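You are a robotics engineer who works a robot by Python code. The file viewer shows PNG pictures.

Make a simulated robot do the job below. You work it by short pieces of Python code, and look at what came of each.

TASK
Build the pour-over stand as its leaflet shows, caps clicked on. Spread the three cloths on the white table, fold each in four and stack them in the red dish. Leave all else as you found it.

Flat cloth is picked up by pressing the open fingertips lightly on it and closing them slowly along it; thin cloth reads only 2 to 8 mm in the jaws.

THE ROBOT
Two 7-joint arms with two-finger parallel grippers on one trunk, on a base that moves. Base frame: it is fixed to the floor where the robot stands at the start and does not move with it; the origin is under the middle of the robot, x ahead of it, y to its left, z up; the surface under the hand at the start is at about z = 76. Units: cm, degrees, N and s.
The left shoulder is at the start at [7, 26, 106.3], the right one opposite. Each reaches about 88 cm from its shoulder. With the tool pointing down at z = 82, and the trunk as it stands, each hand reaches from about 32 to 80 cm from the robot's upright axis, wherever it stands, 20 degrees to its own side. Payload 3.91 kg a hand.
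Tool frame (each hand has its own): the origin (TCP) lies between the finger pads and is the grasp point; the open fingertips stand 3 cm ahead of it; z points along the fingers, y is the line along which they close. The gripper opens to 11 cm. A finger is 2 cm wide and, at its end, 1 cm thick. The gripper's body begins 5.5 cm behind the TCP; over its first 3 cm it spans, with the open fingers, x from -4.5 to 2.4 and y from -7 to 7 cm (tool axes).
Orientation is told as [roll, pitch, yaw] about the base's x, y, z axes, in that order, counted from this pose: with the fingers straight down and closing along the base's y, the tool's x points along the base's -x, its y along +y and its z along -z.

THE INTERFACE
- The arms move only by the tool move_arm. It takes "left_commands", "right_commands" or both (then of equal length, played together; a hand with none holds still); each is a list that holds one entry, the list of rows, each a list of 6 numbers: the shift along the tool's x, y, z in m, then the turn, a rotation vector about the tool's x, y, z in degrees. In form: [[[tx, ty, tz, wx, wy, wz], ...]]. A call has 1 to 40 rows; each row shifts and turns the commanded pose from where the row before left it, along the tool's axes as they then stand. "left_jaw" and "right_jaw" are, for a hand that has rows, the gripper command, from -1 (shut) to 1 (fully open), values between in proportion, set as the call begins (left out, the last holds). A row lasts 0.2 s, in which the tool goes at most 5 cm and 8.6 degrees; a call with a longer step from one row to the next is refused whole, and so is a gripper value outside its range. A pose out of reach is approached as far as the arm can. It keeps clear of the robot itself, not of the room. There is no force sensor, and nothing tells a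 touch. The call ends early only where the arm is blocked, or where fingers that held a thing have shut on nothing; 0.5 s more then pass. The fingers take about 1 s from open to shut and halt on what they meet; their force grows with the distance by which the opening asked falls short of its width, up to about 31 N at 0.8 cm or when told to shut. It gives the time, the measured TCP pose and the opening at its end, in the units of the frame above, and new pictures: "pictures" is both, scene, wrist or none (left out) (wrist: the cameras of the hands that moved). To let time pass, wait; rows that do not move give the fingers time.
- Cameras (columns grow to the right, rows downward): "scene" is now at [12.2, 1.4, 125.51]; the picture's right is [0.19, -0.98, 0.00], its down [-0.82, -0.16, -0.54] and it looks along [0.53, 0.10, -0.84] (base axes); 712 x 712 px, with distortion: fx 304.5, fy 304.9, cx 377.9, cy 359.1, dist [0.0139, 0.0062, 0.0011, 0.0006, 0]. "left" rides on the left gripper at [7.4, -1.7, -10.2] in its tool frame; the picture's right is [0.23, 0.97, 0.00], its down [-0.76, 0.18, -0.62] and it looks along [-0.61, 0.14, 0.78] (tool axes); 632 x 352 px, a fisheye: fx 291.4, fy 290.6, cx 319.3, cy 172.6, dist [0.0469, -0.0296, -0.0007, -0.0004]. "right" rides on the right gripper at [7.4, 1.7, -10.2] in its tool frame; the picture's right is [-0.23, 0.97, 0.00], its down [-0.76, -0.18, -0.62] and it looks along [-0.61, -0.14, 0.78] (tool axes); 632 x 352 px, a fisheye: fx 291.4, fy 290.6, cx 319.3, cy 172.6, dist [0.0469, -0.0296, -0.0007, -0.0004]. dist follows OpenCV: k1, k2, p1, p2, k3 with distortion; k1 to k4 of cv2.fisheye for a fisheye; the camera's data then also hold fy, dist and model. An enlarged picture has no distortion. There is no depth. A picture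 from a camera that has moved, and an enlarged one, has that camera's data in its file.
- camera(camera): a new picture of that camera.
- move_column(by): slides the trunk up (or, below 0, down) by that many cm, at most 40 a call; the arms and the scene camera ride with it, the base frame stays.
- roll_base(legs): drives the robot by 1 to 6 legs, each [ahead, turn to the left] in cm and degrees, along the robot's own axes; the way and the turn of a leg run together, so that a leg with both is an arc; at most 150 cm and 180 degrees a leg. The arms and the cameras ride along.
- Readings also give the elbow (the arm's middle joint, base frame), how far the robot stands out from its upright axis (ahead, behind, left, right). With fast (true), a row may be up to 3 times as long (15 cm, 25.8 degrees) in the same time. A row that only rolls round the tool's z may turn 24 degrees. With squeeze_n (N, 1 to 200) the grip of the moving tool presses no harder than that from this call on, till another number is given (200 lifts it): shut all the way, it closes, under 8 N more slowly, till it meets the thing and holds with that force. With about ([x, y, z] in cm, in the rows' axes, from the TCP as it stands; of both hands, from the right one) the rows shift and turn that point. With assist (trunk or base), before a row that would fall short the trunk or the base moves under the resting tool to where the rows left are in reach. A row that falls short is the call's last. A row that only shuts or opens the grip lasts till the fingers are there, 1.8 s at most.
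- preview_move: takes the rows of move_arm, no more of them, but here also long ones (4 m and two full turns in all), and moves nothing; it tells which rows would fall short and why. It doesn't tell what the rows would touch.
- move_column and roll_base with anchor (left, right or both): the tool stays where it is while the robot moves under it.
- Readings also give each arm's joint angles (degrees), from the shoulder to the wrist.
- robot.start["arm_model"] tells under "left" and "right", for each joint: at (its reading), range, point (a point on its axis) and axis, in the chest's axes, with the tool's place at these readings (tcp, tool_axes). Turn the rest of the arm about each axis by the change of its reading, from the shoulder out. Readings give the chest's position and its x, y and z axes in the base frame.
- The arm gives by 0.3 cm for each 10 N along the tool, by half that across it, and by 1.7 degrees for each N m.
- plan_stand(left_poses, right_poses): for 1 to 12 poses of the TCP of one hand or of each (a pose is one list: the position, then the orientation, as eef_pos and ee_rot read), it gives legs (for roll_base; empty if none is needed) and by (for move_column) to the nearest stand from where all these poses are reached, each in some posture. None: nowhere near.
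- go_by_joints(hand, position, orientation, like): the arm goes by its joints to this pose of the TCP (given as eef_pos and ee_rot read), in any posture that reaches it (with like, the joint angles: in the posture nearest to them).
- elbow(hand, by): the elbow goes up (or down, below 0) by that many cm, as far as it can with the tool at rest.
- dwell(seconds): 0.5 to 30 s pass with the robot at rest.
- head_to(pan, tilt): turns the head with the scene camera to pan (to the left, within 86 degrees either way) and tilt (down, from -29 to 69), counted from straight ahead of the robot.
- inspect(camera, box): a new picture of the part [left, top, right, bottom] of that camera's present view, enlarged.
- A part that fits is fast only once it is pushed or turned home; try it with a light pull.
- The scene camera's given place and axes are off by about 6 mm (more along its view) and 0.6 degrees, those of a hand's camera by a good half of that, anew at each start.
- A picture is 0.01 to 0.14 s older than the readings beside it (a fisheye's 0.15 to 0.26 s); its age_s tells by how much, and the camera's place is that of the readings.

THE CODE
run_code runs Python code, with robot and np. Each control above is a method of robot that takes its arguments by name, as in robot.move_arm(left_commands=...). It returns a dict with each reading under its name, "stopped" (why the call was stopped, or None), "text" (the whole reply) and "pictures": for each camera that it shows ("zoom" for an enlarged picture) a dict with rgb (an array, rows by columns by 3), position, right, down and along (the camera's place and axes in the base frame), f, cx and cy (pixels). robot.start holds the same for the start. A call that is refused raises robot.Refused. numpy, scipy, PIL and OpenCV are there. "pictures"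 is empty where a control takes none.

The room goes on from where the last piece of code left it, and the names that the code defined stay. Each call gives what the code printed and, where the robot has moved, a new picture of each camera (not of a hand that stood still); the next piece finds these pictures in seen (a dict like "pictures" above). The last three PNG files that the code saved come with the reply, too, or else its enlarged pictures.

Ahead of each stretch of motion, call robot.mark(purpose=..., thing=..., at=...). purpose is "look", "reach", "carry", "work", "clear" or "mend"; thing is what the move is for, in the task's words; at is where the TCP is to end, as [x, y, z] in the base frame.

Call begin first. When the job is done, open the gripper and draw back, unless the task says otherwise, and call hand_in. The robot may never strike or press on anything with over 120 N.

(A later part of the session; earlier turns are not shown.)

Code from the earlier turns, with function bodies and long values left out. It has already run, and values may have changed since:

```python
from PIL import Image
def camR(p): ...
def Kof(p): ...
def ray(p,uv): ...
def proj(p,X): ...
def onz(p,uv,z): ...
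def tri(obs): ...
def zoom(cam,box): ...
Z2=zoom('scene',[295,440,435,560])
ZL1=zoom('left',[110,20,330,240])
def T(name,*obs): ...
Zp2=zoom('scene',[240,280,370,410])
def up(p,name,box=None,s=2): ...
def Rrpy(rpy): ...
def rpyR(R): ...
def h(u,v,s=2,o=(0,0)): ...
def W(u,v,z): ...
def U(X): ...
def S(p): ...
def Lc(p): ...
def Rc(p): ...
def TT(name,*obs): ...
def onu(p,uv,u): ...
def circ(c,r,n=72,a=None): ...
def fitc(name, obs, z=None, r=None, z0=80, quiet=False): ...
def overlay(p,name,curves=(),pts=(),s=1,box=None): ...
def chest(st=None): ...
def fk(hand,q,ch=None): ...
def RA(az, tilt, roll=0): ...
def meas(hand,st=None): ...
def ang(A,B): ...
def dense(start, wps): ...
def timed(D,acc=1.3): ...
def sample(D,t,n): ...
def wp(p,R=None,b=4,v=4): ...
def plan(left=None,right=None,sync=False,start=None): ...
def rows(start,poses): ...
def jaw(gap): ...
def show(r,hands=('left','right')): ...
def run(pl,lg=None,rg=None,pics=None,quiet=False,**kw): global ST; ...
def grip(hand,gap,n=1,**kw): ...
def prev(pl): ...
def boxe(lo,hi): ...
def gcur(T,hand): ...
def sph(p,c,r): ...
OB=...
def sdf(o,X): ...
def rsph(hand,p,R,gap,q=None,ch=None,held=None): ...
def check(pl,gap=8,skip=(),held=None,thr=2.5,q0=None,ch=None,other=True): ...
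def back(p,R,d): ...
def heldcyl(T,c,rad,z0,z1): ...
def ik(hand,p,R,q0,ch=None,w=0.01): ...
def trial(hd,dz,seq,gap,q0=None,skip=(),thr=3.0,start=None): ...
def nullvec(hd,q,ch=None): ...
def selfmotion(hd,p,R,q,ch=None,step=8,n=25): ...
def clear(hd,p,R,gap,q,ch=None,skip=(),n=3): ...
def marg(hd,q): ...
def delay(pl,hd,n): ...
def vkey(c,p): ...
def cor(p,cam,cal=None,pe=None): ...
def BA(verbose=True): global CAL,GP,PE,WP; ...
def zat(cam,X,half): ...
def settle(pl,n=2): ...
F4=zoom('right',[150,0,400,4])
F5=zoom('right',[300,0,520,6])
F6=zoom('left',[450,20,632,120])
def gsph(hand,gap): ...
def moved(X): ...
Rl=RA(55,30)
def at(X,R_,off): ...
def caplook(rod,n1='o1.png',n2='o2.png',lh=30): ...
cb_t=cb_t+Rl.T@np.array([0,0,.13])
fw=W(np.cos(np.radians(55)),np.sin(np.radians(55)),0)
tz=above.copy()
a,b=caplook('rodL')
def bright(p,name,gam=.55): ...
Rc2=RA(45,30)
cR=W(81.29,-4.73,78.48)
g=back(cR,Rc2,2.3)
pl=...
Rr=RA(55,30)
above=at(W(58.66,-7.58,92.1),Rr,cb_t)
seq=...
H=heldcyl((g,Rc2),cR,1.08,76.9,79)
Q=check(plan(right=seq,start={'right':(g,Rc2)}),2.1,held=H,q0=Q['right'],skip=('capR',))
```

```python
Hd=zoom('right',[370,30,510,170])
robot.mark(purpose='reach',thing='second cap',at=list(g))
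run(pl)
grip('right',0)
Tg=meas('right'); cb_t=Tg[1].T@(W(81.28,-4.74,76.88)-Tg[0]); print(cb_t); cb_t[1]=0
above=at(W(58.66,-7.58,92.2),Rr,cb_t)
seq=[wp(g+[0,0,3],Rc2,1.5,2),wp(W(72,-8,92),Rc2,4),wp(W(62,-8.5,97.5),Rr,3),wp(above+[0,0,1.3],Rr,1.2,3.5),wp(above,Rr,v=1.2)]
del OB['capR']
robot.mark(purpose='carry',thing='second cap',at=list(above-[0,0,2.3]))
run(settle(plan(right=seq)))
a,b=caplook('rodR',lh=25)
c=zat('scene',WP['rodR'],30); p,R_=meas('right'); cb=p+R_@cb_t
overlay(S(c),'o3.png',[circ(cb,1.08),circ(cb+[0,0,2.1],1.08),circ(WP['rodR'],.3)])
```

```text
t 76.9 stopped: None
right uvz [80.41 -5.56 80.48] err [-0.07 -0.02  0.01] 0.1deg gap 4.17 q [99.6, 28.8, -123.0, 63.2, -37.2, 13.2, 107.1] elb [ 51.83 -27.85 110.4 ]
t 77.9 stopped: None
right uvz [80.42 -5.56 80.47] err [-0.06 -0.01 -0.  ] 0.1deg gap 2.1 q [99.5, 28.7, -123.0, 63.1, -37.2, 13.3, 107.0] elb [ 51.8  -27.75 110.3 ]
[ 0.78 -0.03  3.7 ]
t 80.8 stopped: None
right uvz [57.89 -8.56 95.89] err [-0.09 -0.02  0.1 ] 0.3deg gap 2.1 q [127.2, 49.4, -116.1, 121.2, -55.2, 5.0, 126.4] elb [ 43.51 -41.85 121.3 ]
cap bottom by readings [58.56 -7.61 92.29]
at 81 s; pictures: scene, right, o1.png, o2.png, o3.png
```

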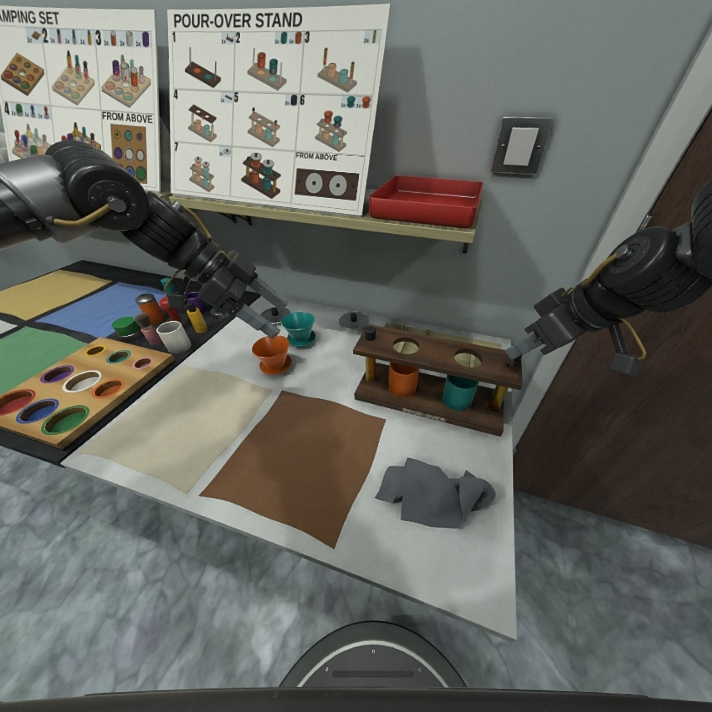

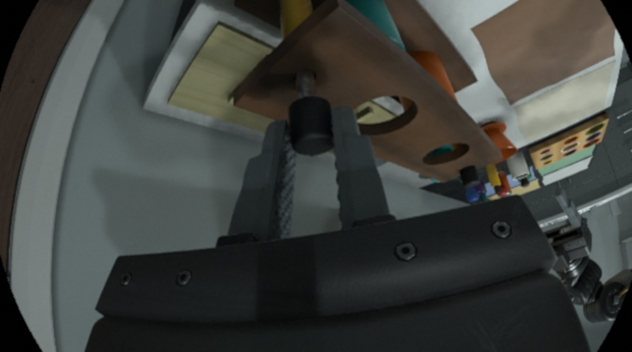

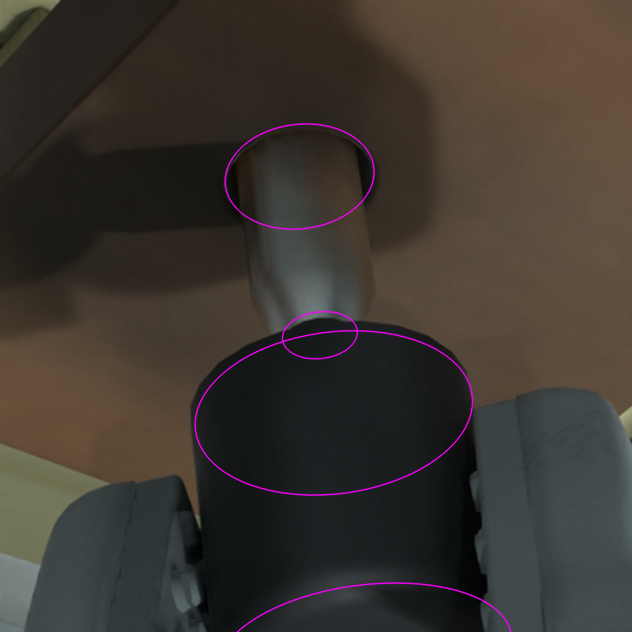

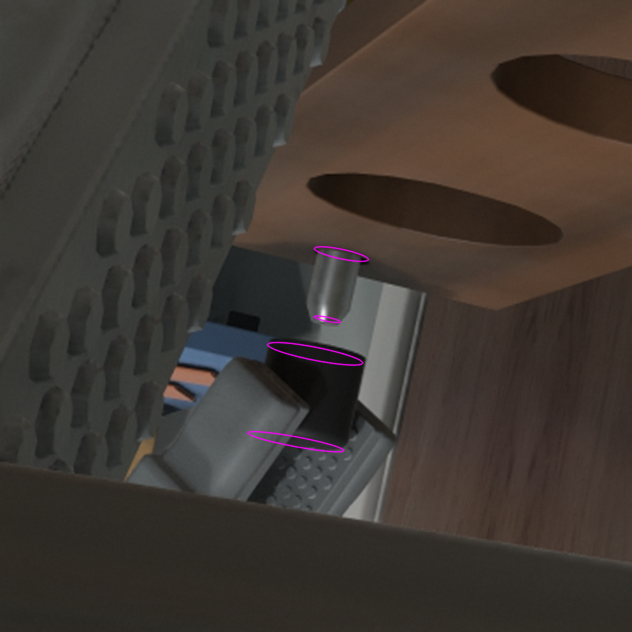

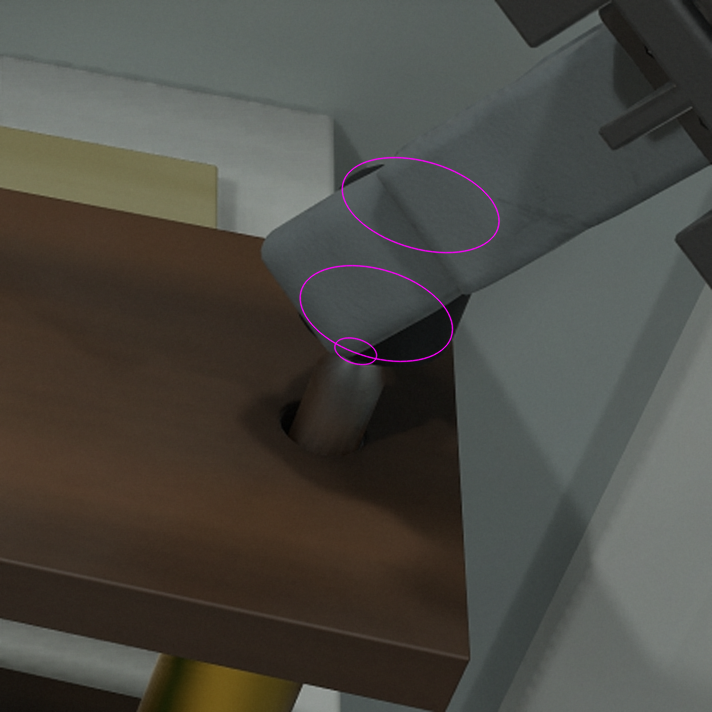

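```python
cb_t=cb_t+Rr.T@np.array([0,0,-.08])
a2=above+W(.06,.03,0)
robot.mark(purpose='work',thing='second cap',at=list(a2-[0,0,2.3]))
run(settle(plan(right=[wp(a2-[0,0,.4],Rr,.2,.6),wp(a2-[0,0,2.2],Rr,.2,.7),wp(a2-[0,0,3.15]+fw*.12,Rr,v=.4)]),1))
p,R_=meas('right'); print('cap bottom',U(p+R_@cb_t))
tz=a2.copy(); tz[2]=p[2]+.22
run(settle(plan(right=[wp(tz,Rr,v=.5)]),2))
a,b=caplook('rodR',lh=25)
c=zat('scene',WP['rodR'],30); bright(c,'o3.png')
```

```text
t 82.4 stopped: None
right uvz [57.88 -8.58 93.6 ] err [-0.23 -0.16  0.96] 0.6deg gap 2.1 q [123.7, 50.1, -116.3, 122.0, -53.5, 0.8, 125.3] elb [ 44.21 -42.06 119.7 ]
cap bottom [58.59 -7.59 89.94]
t 83.4 stopped: None
right uvz [57.93 -8.56 93.62] err [-0.12 -0.05 -0.2 ] 0.3deg gap 2.1 q [123.9, 49.9, -116.1, 121.8, -54.2, 1.9, 125.4] elb [ 44.27 -41.93 119.8 ]
cap bottom by readings [58.59 -7.6  89.94]
at 83 s; pictures: scene, right, o1.png, o2.png, o3.png
```

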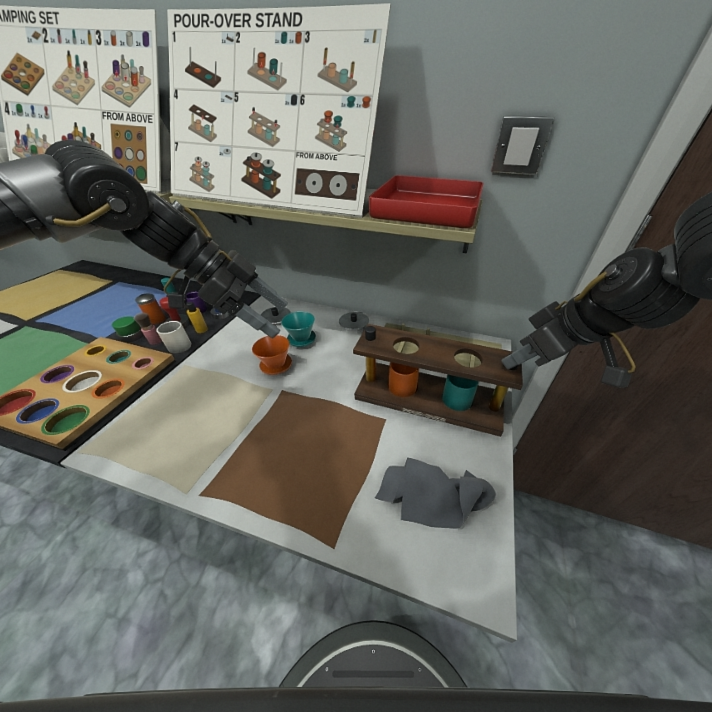

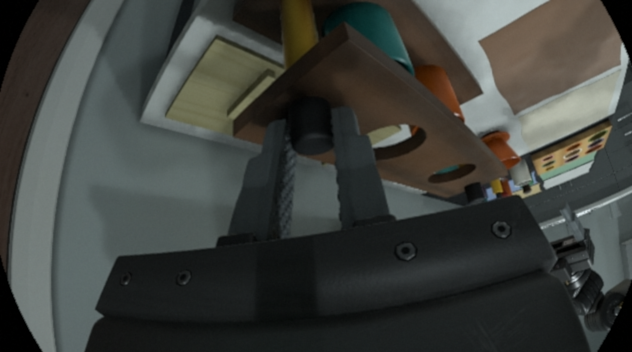

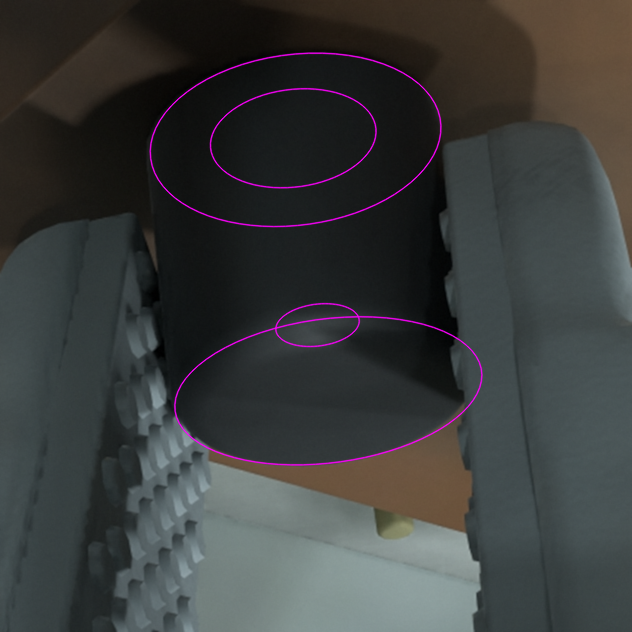

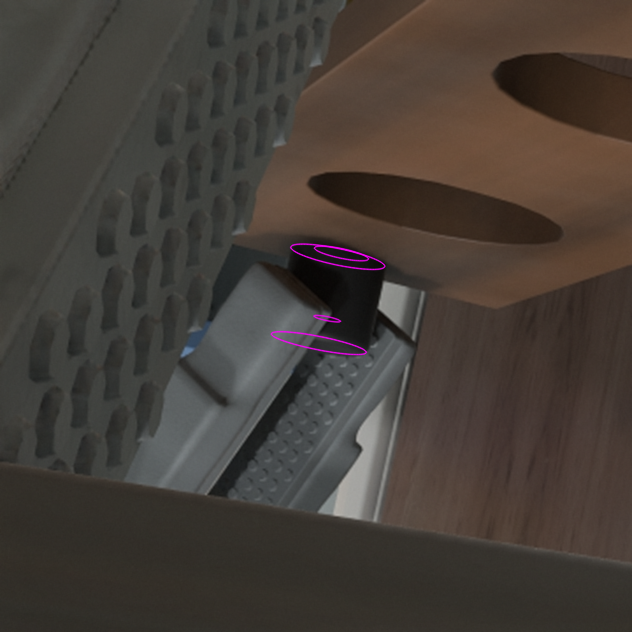

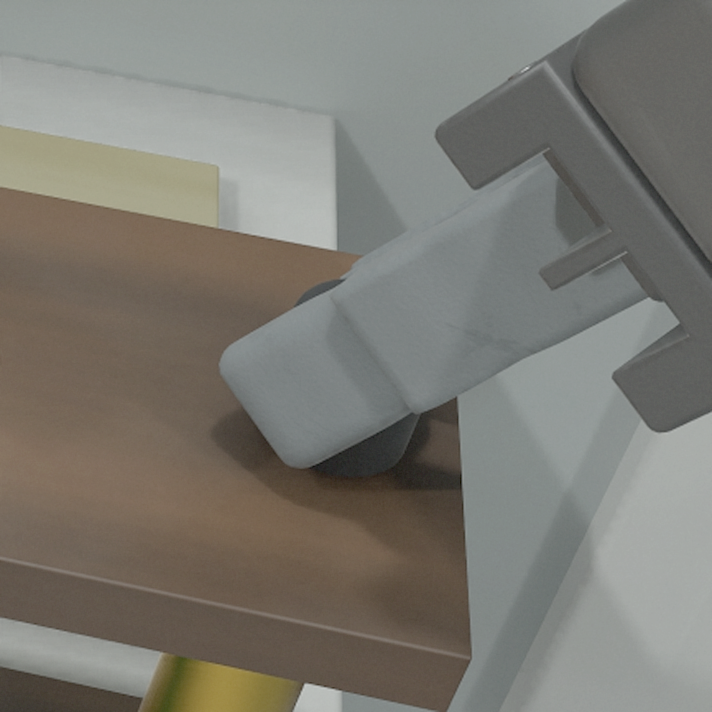

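```python
OB['capRR']=('cyl',(58.62,-7.59),1.1,89.8,92.1)
robot.mark(purpose='clear',thing='second cap',at=list(W(54,-17,102)))
grip('right',4.2)
odr=fitc('orange dripper',[(S(Zp2),[(65,380),(270,346),(190,302),(140,426)]),(S(Z2),[(58,402),(253,378),(168,324),(140,461)]),(Lc(ZL1),[(406,372),(573,388),(495,307),(495,448)]),(Lc(F6),[(60,392),(120,453),(328,245),(265,176)])])
tdr=fitc('teal dripper',[(S(Zp2),[(226,235),(408,215),(332,174),(300,277)]),(S(Z2),[(230,260),(399,254),(318,203),(312,312)]),(Lc(F6),[(158,527),(353,468),(200,555),(310,444)]),(Rc(F5),[(95,235),(280,165),(135,260),(240,135)])])
fitc('orange flange top',[(S(Z2),[(73,498),(246,488),(150,560)]),(Lc(ZL1),[(571,325),(500,268),(438,310)]),(Lc(F6),[(240,94),(295,160),(78,290)])],z0=77.4)
lidR=fitc('lid R',[(S(Zp2),[(545,212),(615,176),(705,222)]),(S(Z2),[(521,272),(595,232),(683,287)]),(Rc(F4),[(147,168),(230,103),(322,178)])],z0=77)
lidL=fitc('lid L',[(S(Zp2),[(110,203),(205,148),(170,237),(220,231),(268,166)]),(S(Z2),[(132,208),(280,196),(210,154),(195,243)]),(Lc(F6),[(496,402),(530,419),(560,320)])],z0=76.9)
Ka=zoom('scene',[250,295,370,385]); Kb=zat('left',lidR[:3],35); Kc=zat('scene',W(58.6,5.9,90),60)
cvs=[circ(x[:3],x[3]) for x in(odr,tdr,lidL,lidR)]
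overlay(S(Ka),'o1.png',cvs); overlay(Lc(Kb),'o2.png',cvs); overlay(S(Kc),'o3.png',[circ(W(58.6,11.92,89.9),2.64),circ(W(58.6,-.1,89.9),2.64)])
```

```text
t 84.3 stopped: None
right uvz [58.04 -8.53 93.88] err [-0.   -0.01  0.06] 0.3deg gap 4.2 q [124.2, 49.8, -116.0, 121.6, -54.4, 2.3, 125.4] elb [ 44.15 -41.87 120.  ]
orange dripper xyz [67.46 24.3  82.83] uv [57.18 43.26] dia 8.33 rms 0.036
teal dripper xyz [77.88 20.02 82.71] uv [68.4  42.28] dia 8.38 rms 0.065
orange flange top xyz [67.48 24.32 77.42] uv [57.19 43.29] dia 7.58 rms 0.025
lid R xyz [87.15  6.57 76.41] uv [81.25 32.19] dia 8.98 rms 0.086
lid L xyz [88.91 29.89 77.08] uv [76.   54.97] dia 8.64 rms 0.070
at 84 s; pictures: scene, right, o1.png, o2.png, o3.png
```

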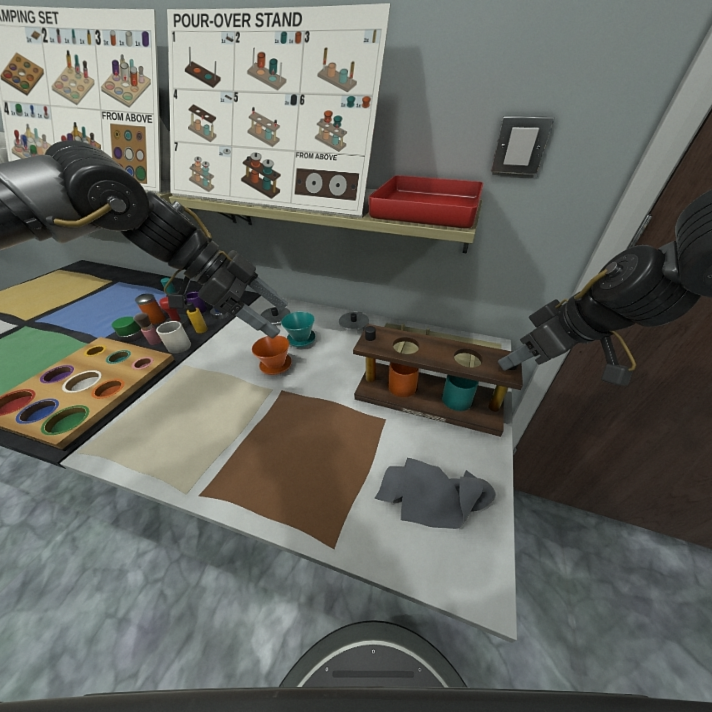

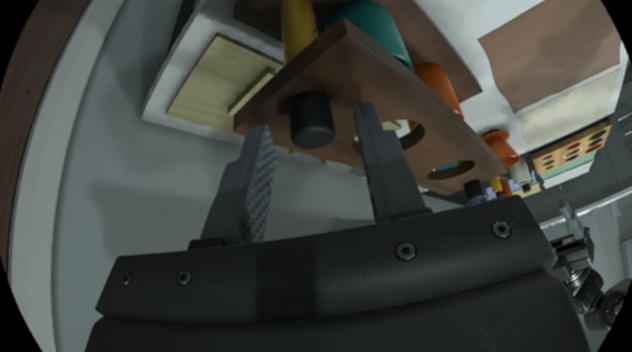

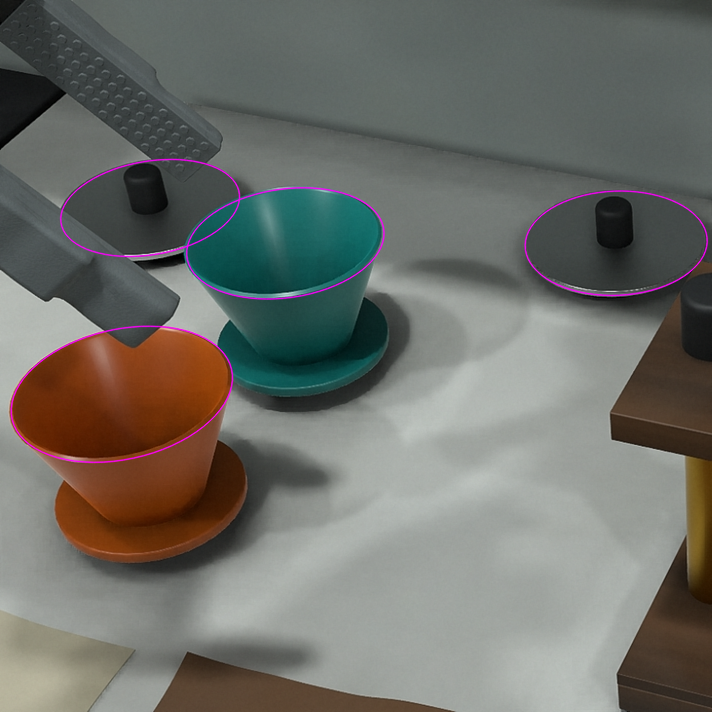

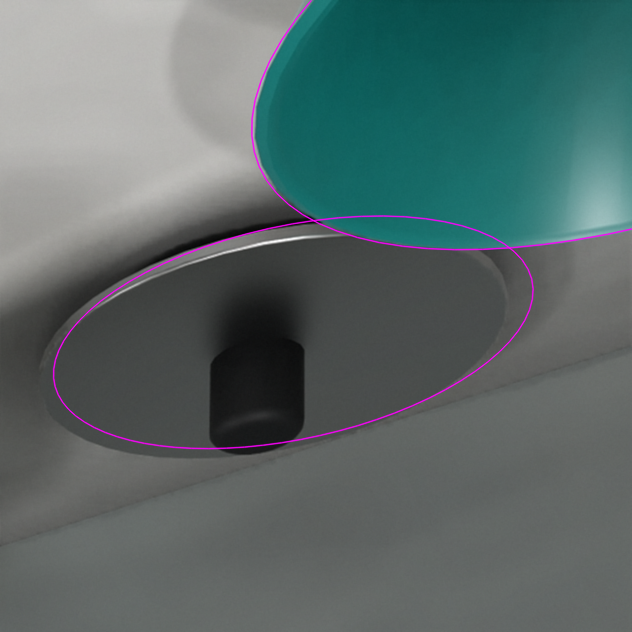

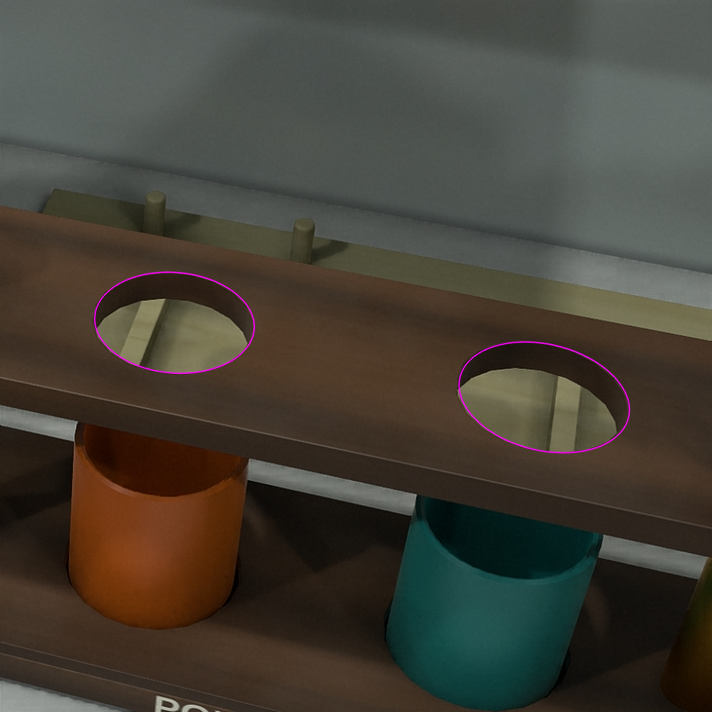

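```python
lidR=fitc('lid R',[(S(Ka),[(527,242),(615,191),(706,242),(610,292)]),(Lc(Kb),[(60,362),(505,290),(270,241),(170,447)])],z0=77)
TT('knob top',(S(Ka),(614,206)),(Lc(Kb),(256,432)))
Rg=RA(10,33); rim=W(57.18,43.27,82.7); g=back(rim,Rg,1.7)
park=W(53,-17.5,102)
pl=plan(left=[wp(back(g,Rg,9),Rg,4),wp(g,Rg,v=2.5)],right=[wp(tz+[0,0,3],Rr,1.5,3),wp(park,RA(55,33))])
Q=check(pl,{'left':10.4,'right':4.2}); print(prev(pl))
Rp=RA(-15,33)
H=heldcyl((g,Rg),rim,4.15,76,82.8)
hole=W(58.6,11.92,82.7+(89.9-76.95)); tgt=back(hole,Rp,1.7)
seq=[wp(g+[0,0,6],Rg,3,3),wp(W(56,33,101.5),RA(0,33),5),wp(tgt+[0,0,4.5],Rp,2),wp(tgt+[0,0,1.6],Rp,v=1.5)]
Q=check(plan(left=seq,start={'left':(g,Rg)}),8.3,held=H,q0=Q['left'],skip=('odr',),other=False)
```

```text
lid R xyz [87.01  6.5  76.58] uv [81.14 32.08] dia 8.60 rms 0.072
knob top [80.81 32.01 78.76] [0.02 0.02]
left 16 rows; q end [ 95.  36. -97.  94. -64. -21. 137.] ikerr 0.00 elb [ 23.91  55.45 108.67] j5 [ 43.58  42.82 107.24]
right 16 rows; q end [ 142.   66. -113.  131.  -65.   15.  123.] ikerr 0.01 elb [ 35.92 -51.11 119.47] j5 [ 42.79 -29.11 123.6 ]
  arms apart (38.8, 0, 'finger', 'finger')
  close: r finger-capRR 1.0@0, l finger-odr 1.0@15, r finger-rodR 1.8@0, r finger-top 2.0@0
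every row is in reach
left 14 rows; q end [110.   3. -88.  88. -74.  -7. 145.] ikerr 0.00 elb [ 33.27  36.74 119.18] j5 [ 44.43  16.28 121.49]
  close: l held-top 0.7@13, l held-table 1.2@0, l held-capLL 1.3@8, l held-rodL 2.1@10
at 84 s; pictures: scene
```

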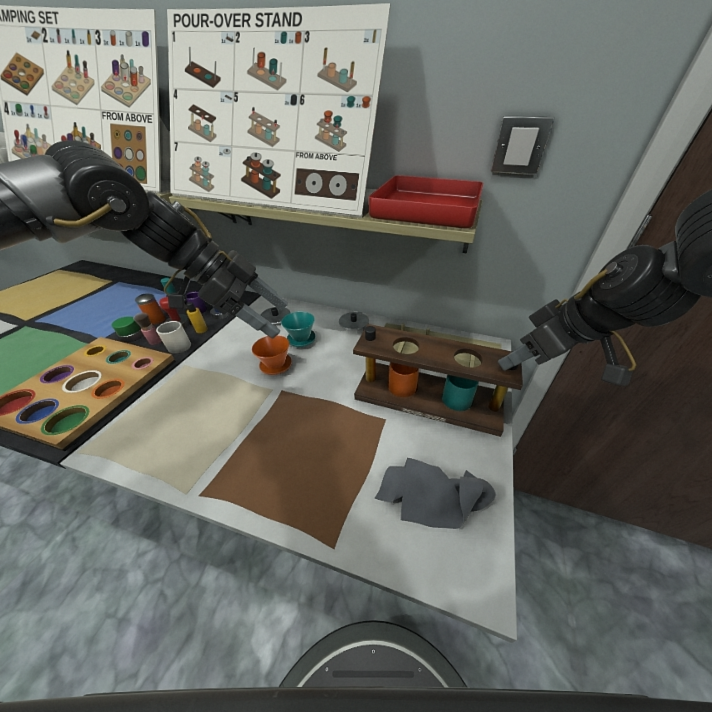

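```python
robot.mark(purpose='reach',thing='orange dripper',at=list(g))
run(pl,lg=10.4)
grip('left',0,squeeze_n=18)
Tg=meas('left'); rim_t=Tg[1].T@(W(57.18,43.27,82.8)-Tg[0]); print(rim_t); rim_t[1]=0
def dripcurves(T): 
    c=T[0]+T[1]@rim_t; return [circ(c,4.16),circ(c-[0,0,5.38],3.79),circ(c-[0,0,6.83],2.45)]
L1=zoom('left',[170,0,470,200]); overlay(Lc(L1),'o1.png',dripcurves(Tg))
```

```text
t 88.1 stopped: None
left uvz [56.28 43.15 84.07] err [ 0.01  0.04 -0.06] 0.3deg gap 10.38 q [94.6, 36.2, -96.3, 93.8, -64.2, -21.2, 136.5] elb [ 23.87  55.51 108.6 ]
right uvz [ 52.88 -17.48 102.06] err [-0.12  0.02  0.06] 0.2deg gap 4.2 q [141.6, 66.0, -113.0, 130.8, -65.6, 15.4, 123.7] elb [ 35.9  -51.03 119.6 ]
t 89.4 stopped: None
left uvz [56.32 43.15 84.13] err [0.05 0.04 0.  ] 0.3deg gap 8.31 q [94.7, 36.1, -96.2, 93.6, -64.3, -21.1, 136.5] elb [ 23.9   55.41 108.6 ]
[-0.01 -0.03  1.59]
at 89 s; pictures: scene, right, left, o1.png
```

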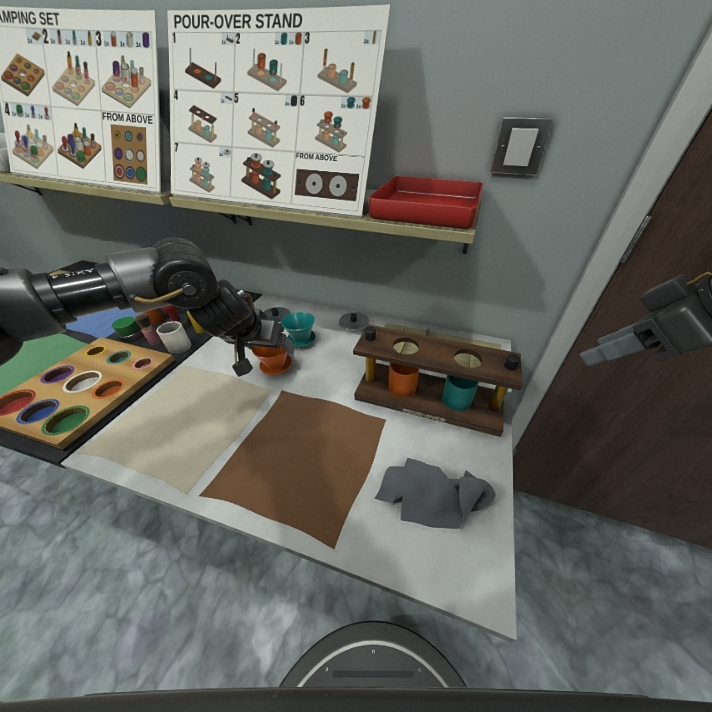

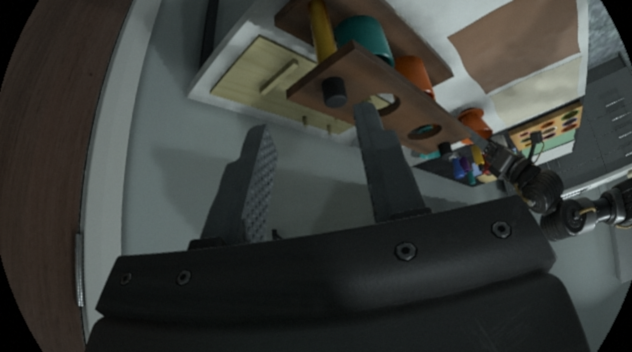

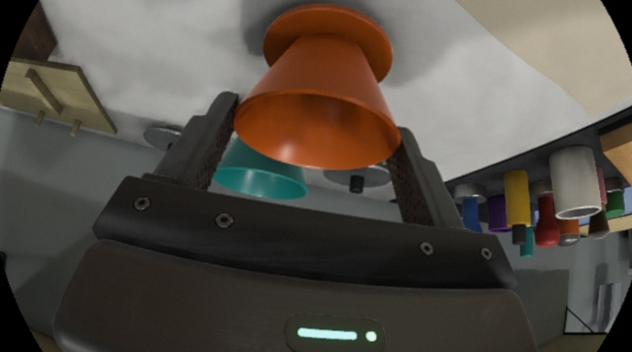

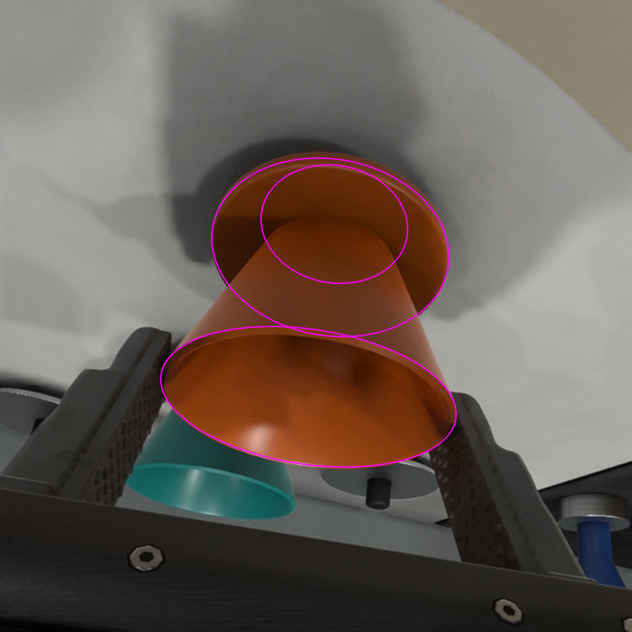

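```python
tgt=at(W(58.6,11.92,95.72),Rp,rim_t)
seq=[wp(g+[0,0,6],Rg,3,3),wp(W(56,33,102),RA(0,33),5),wp(tgt+[0,0,5],Rp,2),wp(tgt+[0,0,1.6],Rp,v=1.5)]
robot.mark(purpose='carry',thing='orange dripper',at=list(tgt))
run(settle(plan(left=seq)))
def driplook(v):
    cvs=dripcurves(meas('left'))+[circ(W(58.6,v,89.9),2.64)]
    a=zoom('left',[200,0,440,130]); b=zat('right',W(58.6,v,92),45); c=zat('scene',W(58.6,v,92),35)
    overlay(Lc(a),'o1.png',cvs); overlay(Rc(b),'o2.png',cvs); overlay(S(c),'o3.png',cvs); return a,b,c
a,b,c=driplook(11.92)
```

```text
t 92.9 stopped: None
left uvz [57.76 12.21 98.68] err [0.01 0.06 0.03] 0.2deg gap 8.31 q [113.8, 3.4, -94.9, 89.5, -67.8, -3.4, 146.9] elb [ 32.42  36.49 121.3 ]
at 93 s; pictures: scene, left, o1.png, o2.png, o3.png
```

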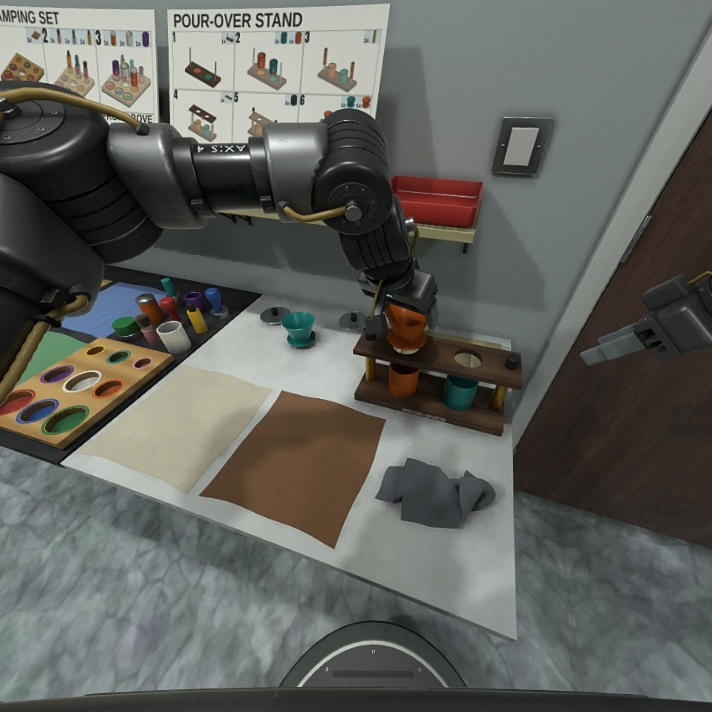

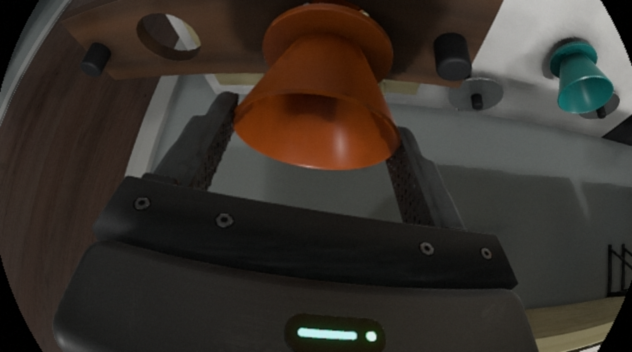

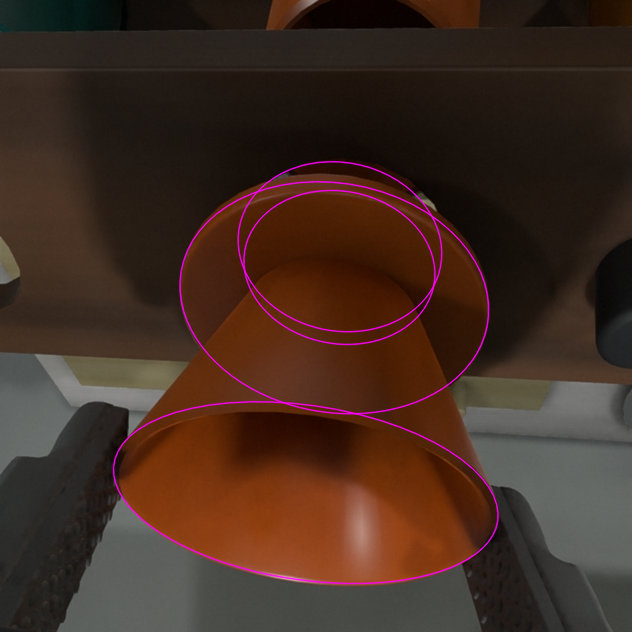

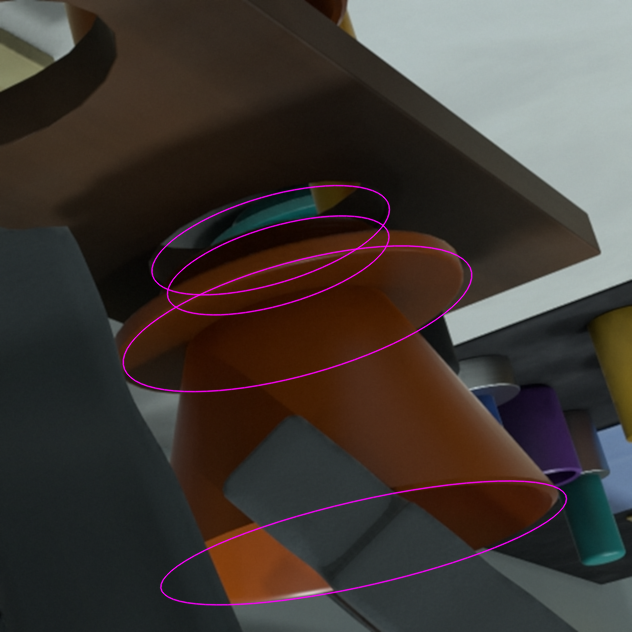

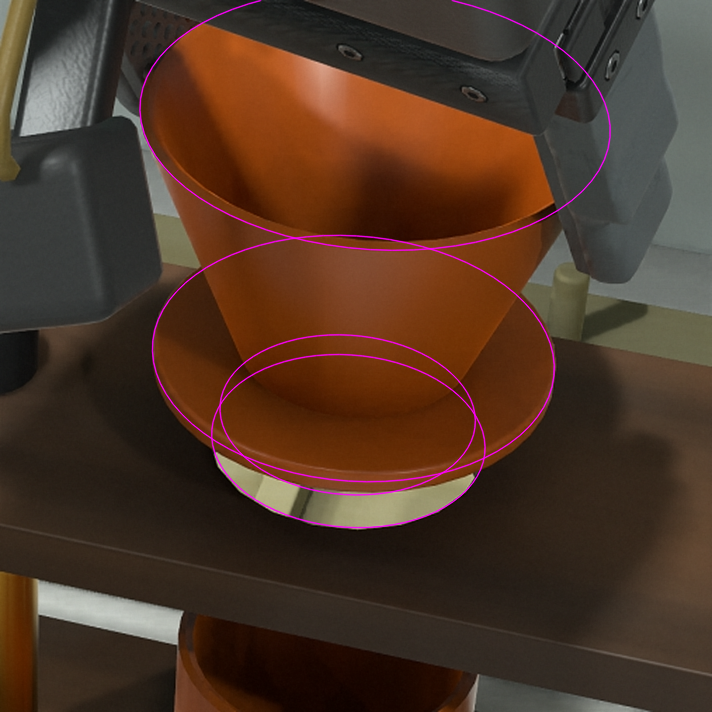

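```python
tgt=tgt+W(-.08,-.04,0)
run(plan(left=[wp(tgt+[0,0,1.2],Rp,.2,.7),wp(tgt-[0,0,.12],Rp,v=.7)]))
```

```text
t 93.9 stopped: None
left uvz [57.75 12.11 96.95] err [0.08 0.   0.02] 0.1deg gap 8.31 q [112.1, 3.4, -95.5, 90.4, -67.1, -5.4, 147.2] elb [ 32.92  36.54 120.2 ]
at 94 s; pictures: scene, left
```

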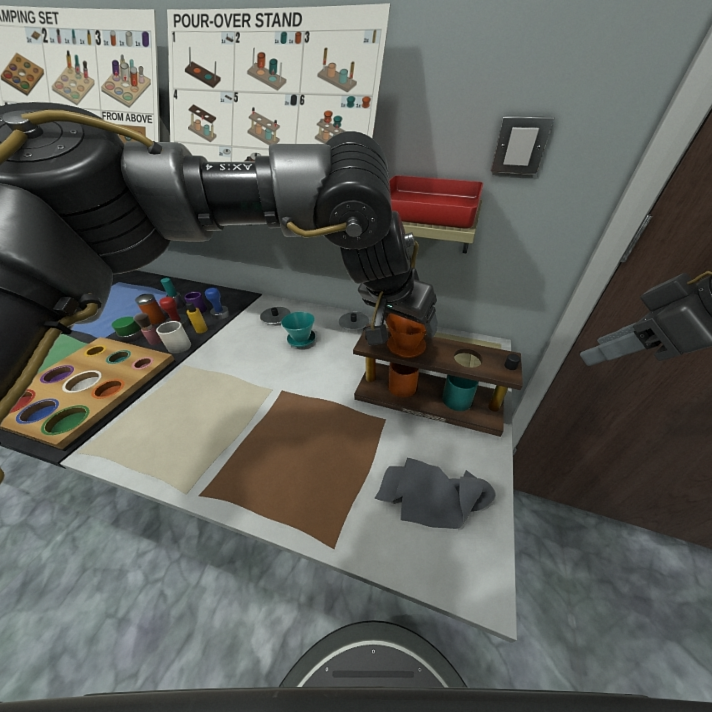

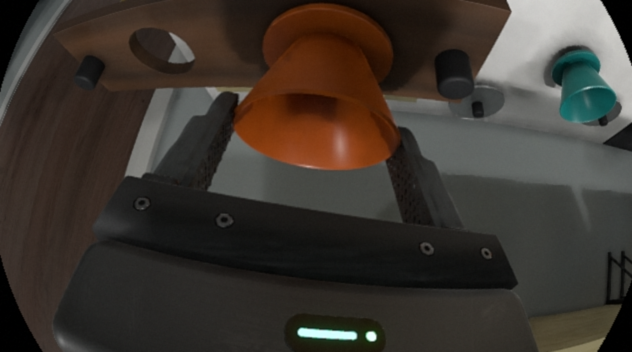

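```python
b=zat('right',W(58.6,11.92,91),35); c=zat('scene',W(58.6,11.92,91),30); bright(b,'o1.png',.7); bright(c,'o2.png',.7)
overlay(S(c),'o3.png',[circ(W(58.6,11.92,89.9),3.79)])
```

```text
at 94 s; pictures: o1.png, o2.png, o3.png
```

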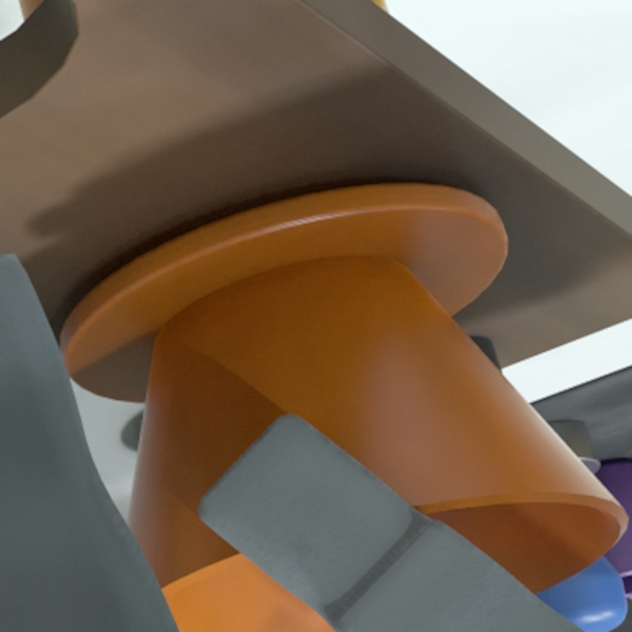

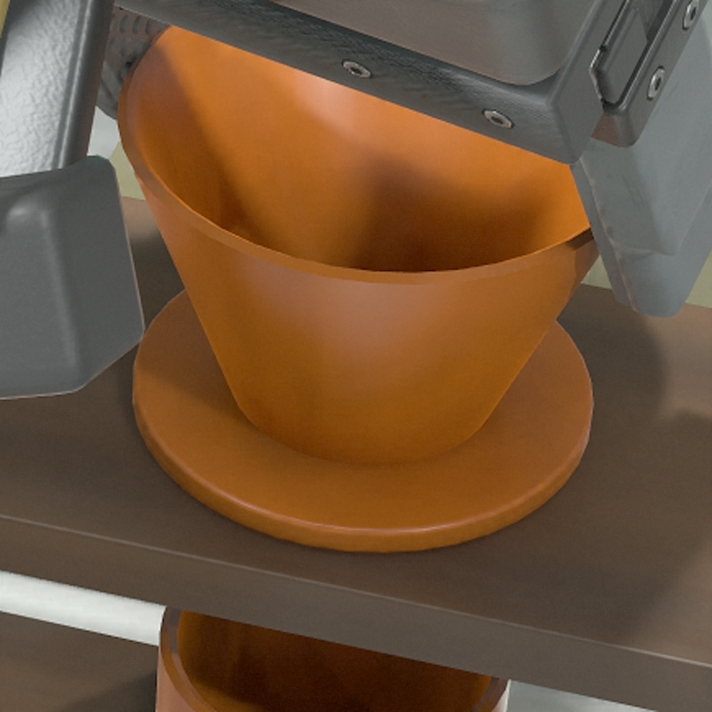

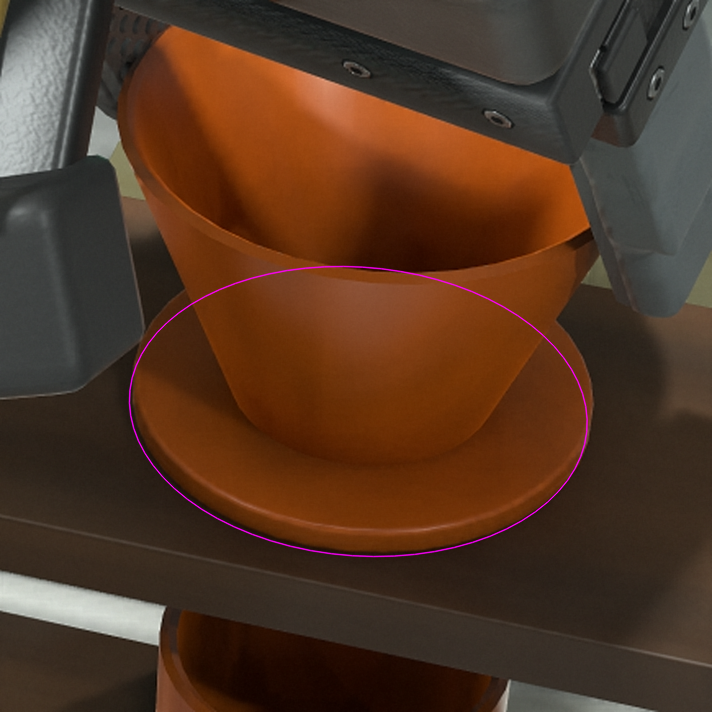

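```python
OB['odr']=('cyl',(58.6,11.92),4.2,89.9,95.7)
robot.mark(purpose='clear',thing='orange dripper',at=list(back(tgt,Rp,5)))
grip('left',10.3)
Rg=RA(10,35); rim=W(68.4,42.28,82.7); g=back(rim,Rg,1.7)
pl=plan(left=[wp(back(tgt,Rp,5.5),Rp,2,3),wp(W(55,30,100),RA(0,35),6),wp(back(g,Rg,8),Rg,4),wp(g,Rg,v=2.5)])
Q=check(pl,10.3); print(prev(pl))
Rp=RA(-24,35)
H=heldcyl((g,Rg),rim,4.15,76,82.8)
tgt=back(W(58.6,-.1,95.6),Rp,1.7)
seq=[wp(g+[0,0,3],Rg,2,3),wp(W(54,36,96),RA(0,35),5),wp(W(47.5,22,100.5),RA(-16,35),5),wp(W(48,3,100.5),Rp,5),wp(tgt+[0,0,3.2],Rp,1.2,3),wp(tgt+[0,0,1.6],Rp,v=1.5)]
Q2=check(plan(left=seq,start={'left':(g,Rg)}),8.3,held=H,q0=Q['left'],skip=('tdr',))
seq=[wp(g+[0,0,3],Rg,2,3),wp(W(57,37,97),RA(0,35),5),wp(W(55.5,24,106.5),RA(-12,35),5),wp(tgt+[0,0,9.5]+W(-1,0,0),Rp,3.5),wp(tgt+[0,0,1.6],Rp,v=2.5)]
Q2=check(plan(left=seq,start={'left':(g,Rg)}),8.3,held=H,q0=Q['left'],skip=('tdr',))
```

```text
t 94.4 stopped: None
left uvz [57.66 12.16 96.95] err [-0.01  0.05  0.02] 0.1deg gap 10.29 q [112.1, 3.5, -95.5, 90.6, -67.2, -5.5, 147.3] elb [ 32.89  36.64 120.2 ]
left 15 rows; q end [  97.   20. -106.   64.  -52.  -10.  127.] ikerr 0.01 elb [ 30.7   47.45 109.64] j5 [ 52.85  40.59 106.37]
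  arms apart (20.2, 0, 'finger', 'finger')
  close: l finger-odr 0.9@0, l finger-tdr 0.9@14
every row is in reach
left 20 rows; q end [115. -10. -95.  81. -62.  -2. 144.] ikerr 0.01 elb [ 33.75  27.69 121.37] j5 [ 43.94   6.61 120.64]
  arms apart (9.8, 18, 'finger', 'finger')
  close: l held-top 0.6@19, l held-table 1.2@0, l held-odr 1.7@12, l held-capRR 2.4@19
left 19 rows; q end [114. -10. -95.  81. -63.  -3. 144.] ikerr 0.01 elb [ 33.87  27.74 121.1 ] j5 [ 44.     6.63 120.67]
  arms apart (9.7, 17, 'finger', 'finger')
  close: l held-top 0.6@18, l held-table 1.2@0, l held-capRR 2.4@17
at 94 s; pictures: scene, left
```

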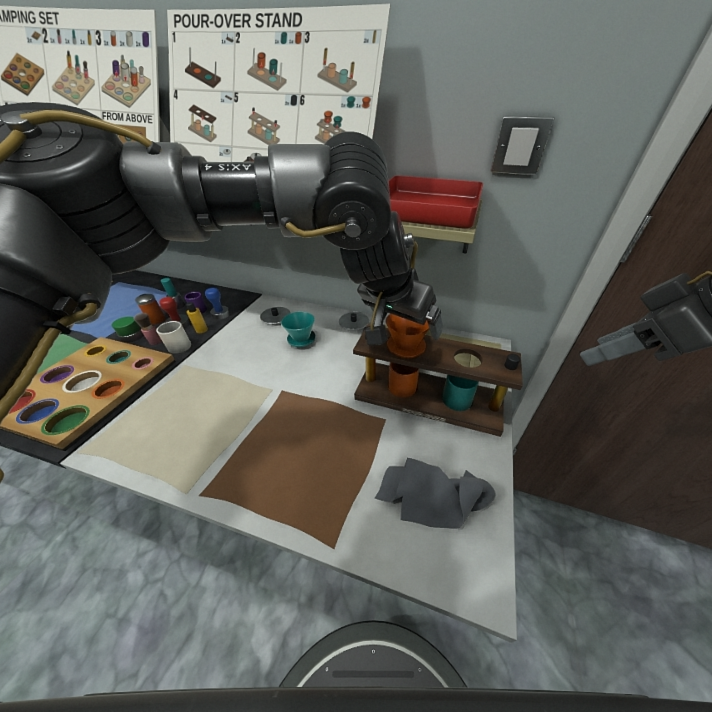

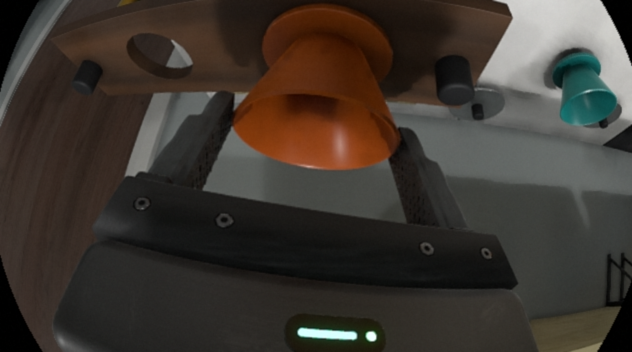

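```python
robot.mark(purpose='reach',thing='teal dripper',at=list(g))
run(pl)
grip('left',0)
Tg=meas('left'); rim_t=Tg[1].T@(W(68.4,42.28,82.8)-Tg[0]); print(rim_t); rim_t[1]=0
L1=zoom('left',[170,0,470,200]); overlay(Lc(L1),'o1.png',dripcurves(Tg))
L2=zat('left',lidL[:3],45); L3=zat('left',lidR[:3],45); L4=zoom('scene',[335,330,455,450])
overlay(Lc(L2),'o2.png',[circ(lidL[:3],lidL[3])]); overlay(Lc(L3),'o3.png',[circ(lidR[:3],lidR[3]),circ(W(80.81,32.01,78.76),.8)])
```

```text
t 97.9 stopped: None
left uvz [67.43 42.16 84.02] err [-0.01  0.05 -0.07] 0.2deg gap 10.29 q [97.2, 20.0, -107.5, 64.3, -51.6, -9.3, 128.1] elb [ 30.67  47.47 109.8 ]
t 99.6 stopped: None
left uvz [67.44 42.14 84.09] err [-0.    0.03 -0.  ] 0.2deg gap 8.28 q [97.2, 20.0, -107.4, 64.3, -51.7, -9.3, 128.1] elb [ 30.67  47.47 109.8 ]
[-0.05 -0.03  1.61]
at 100 s; pictures: scene, left, o1.png, o2.png, o3.png
```

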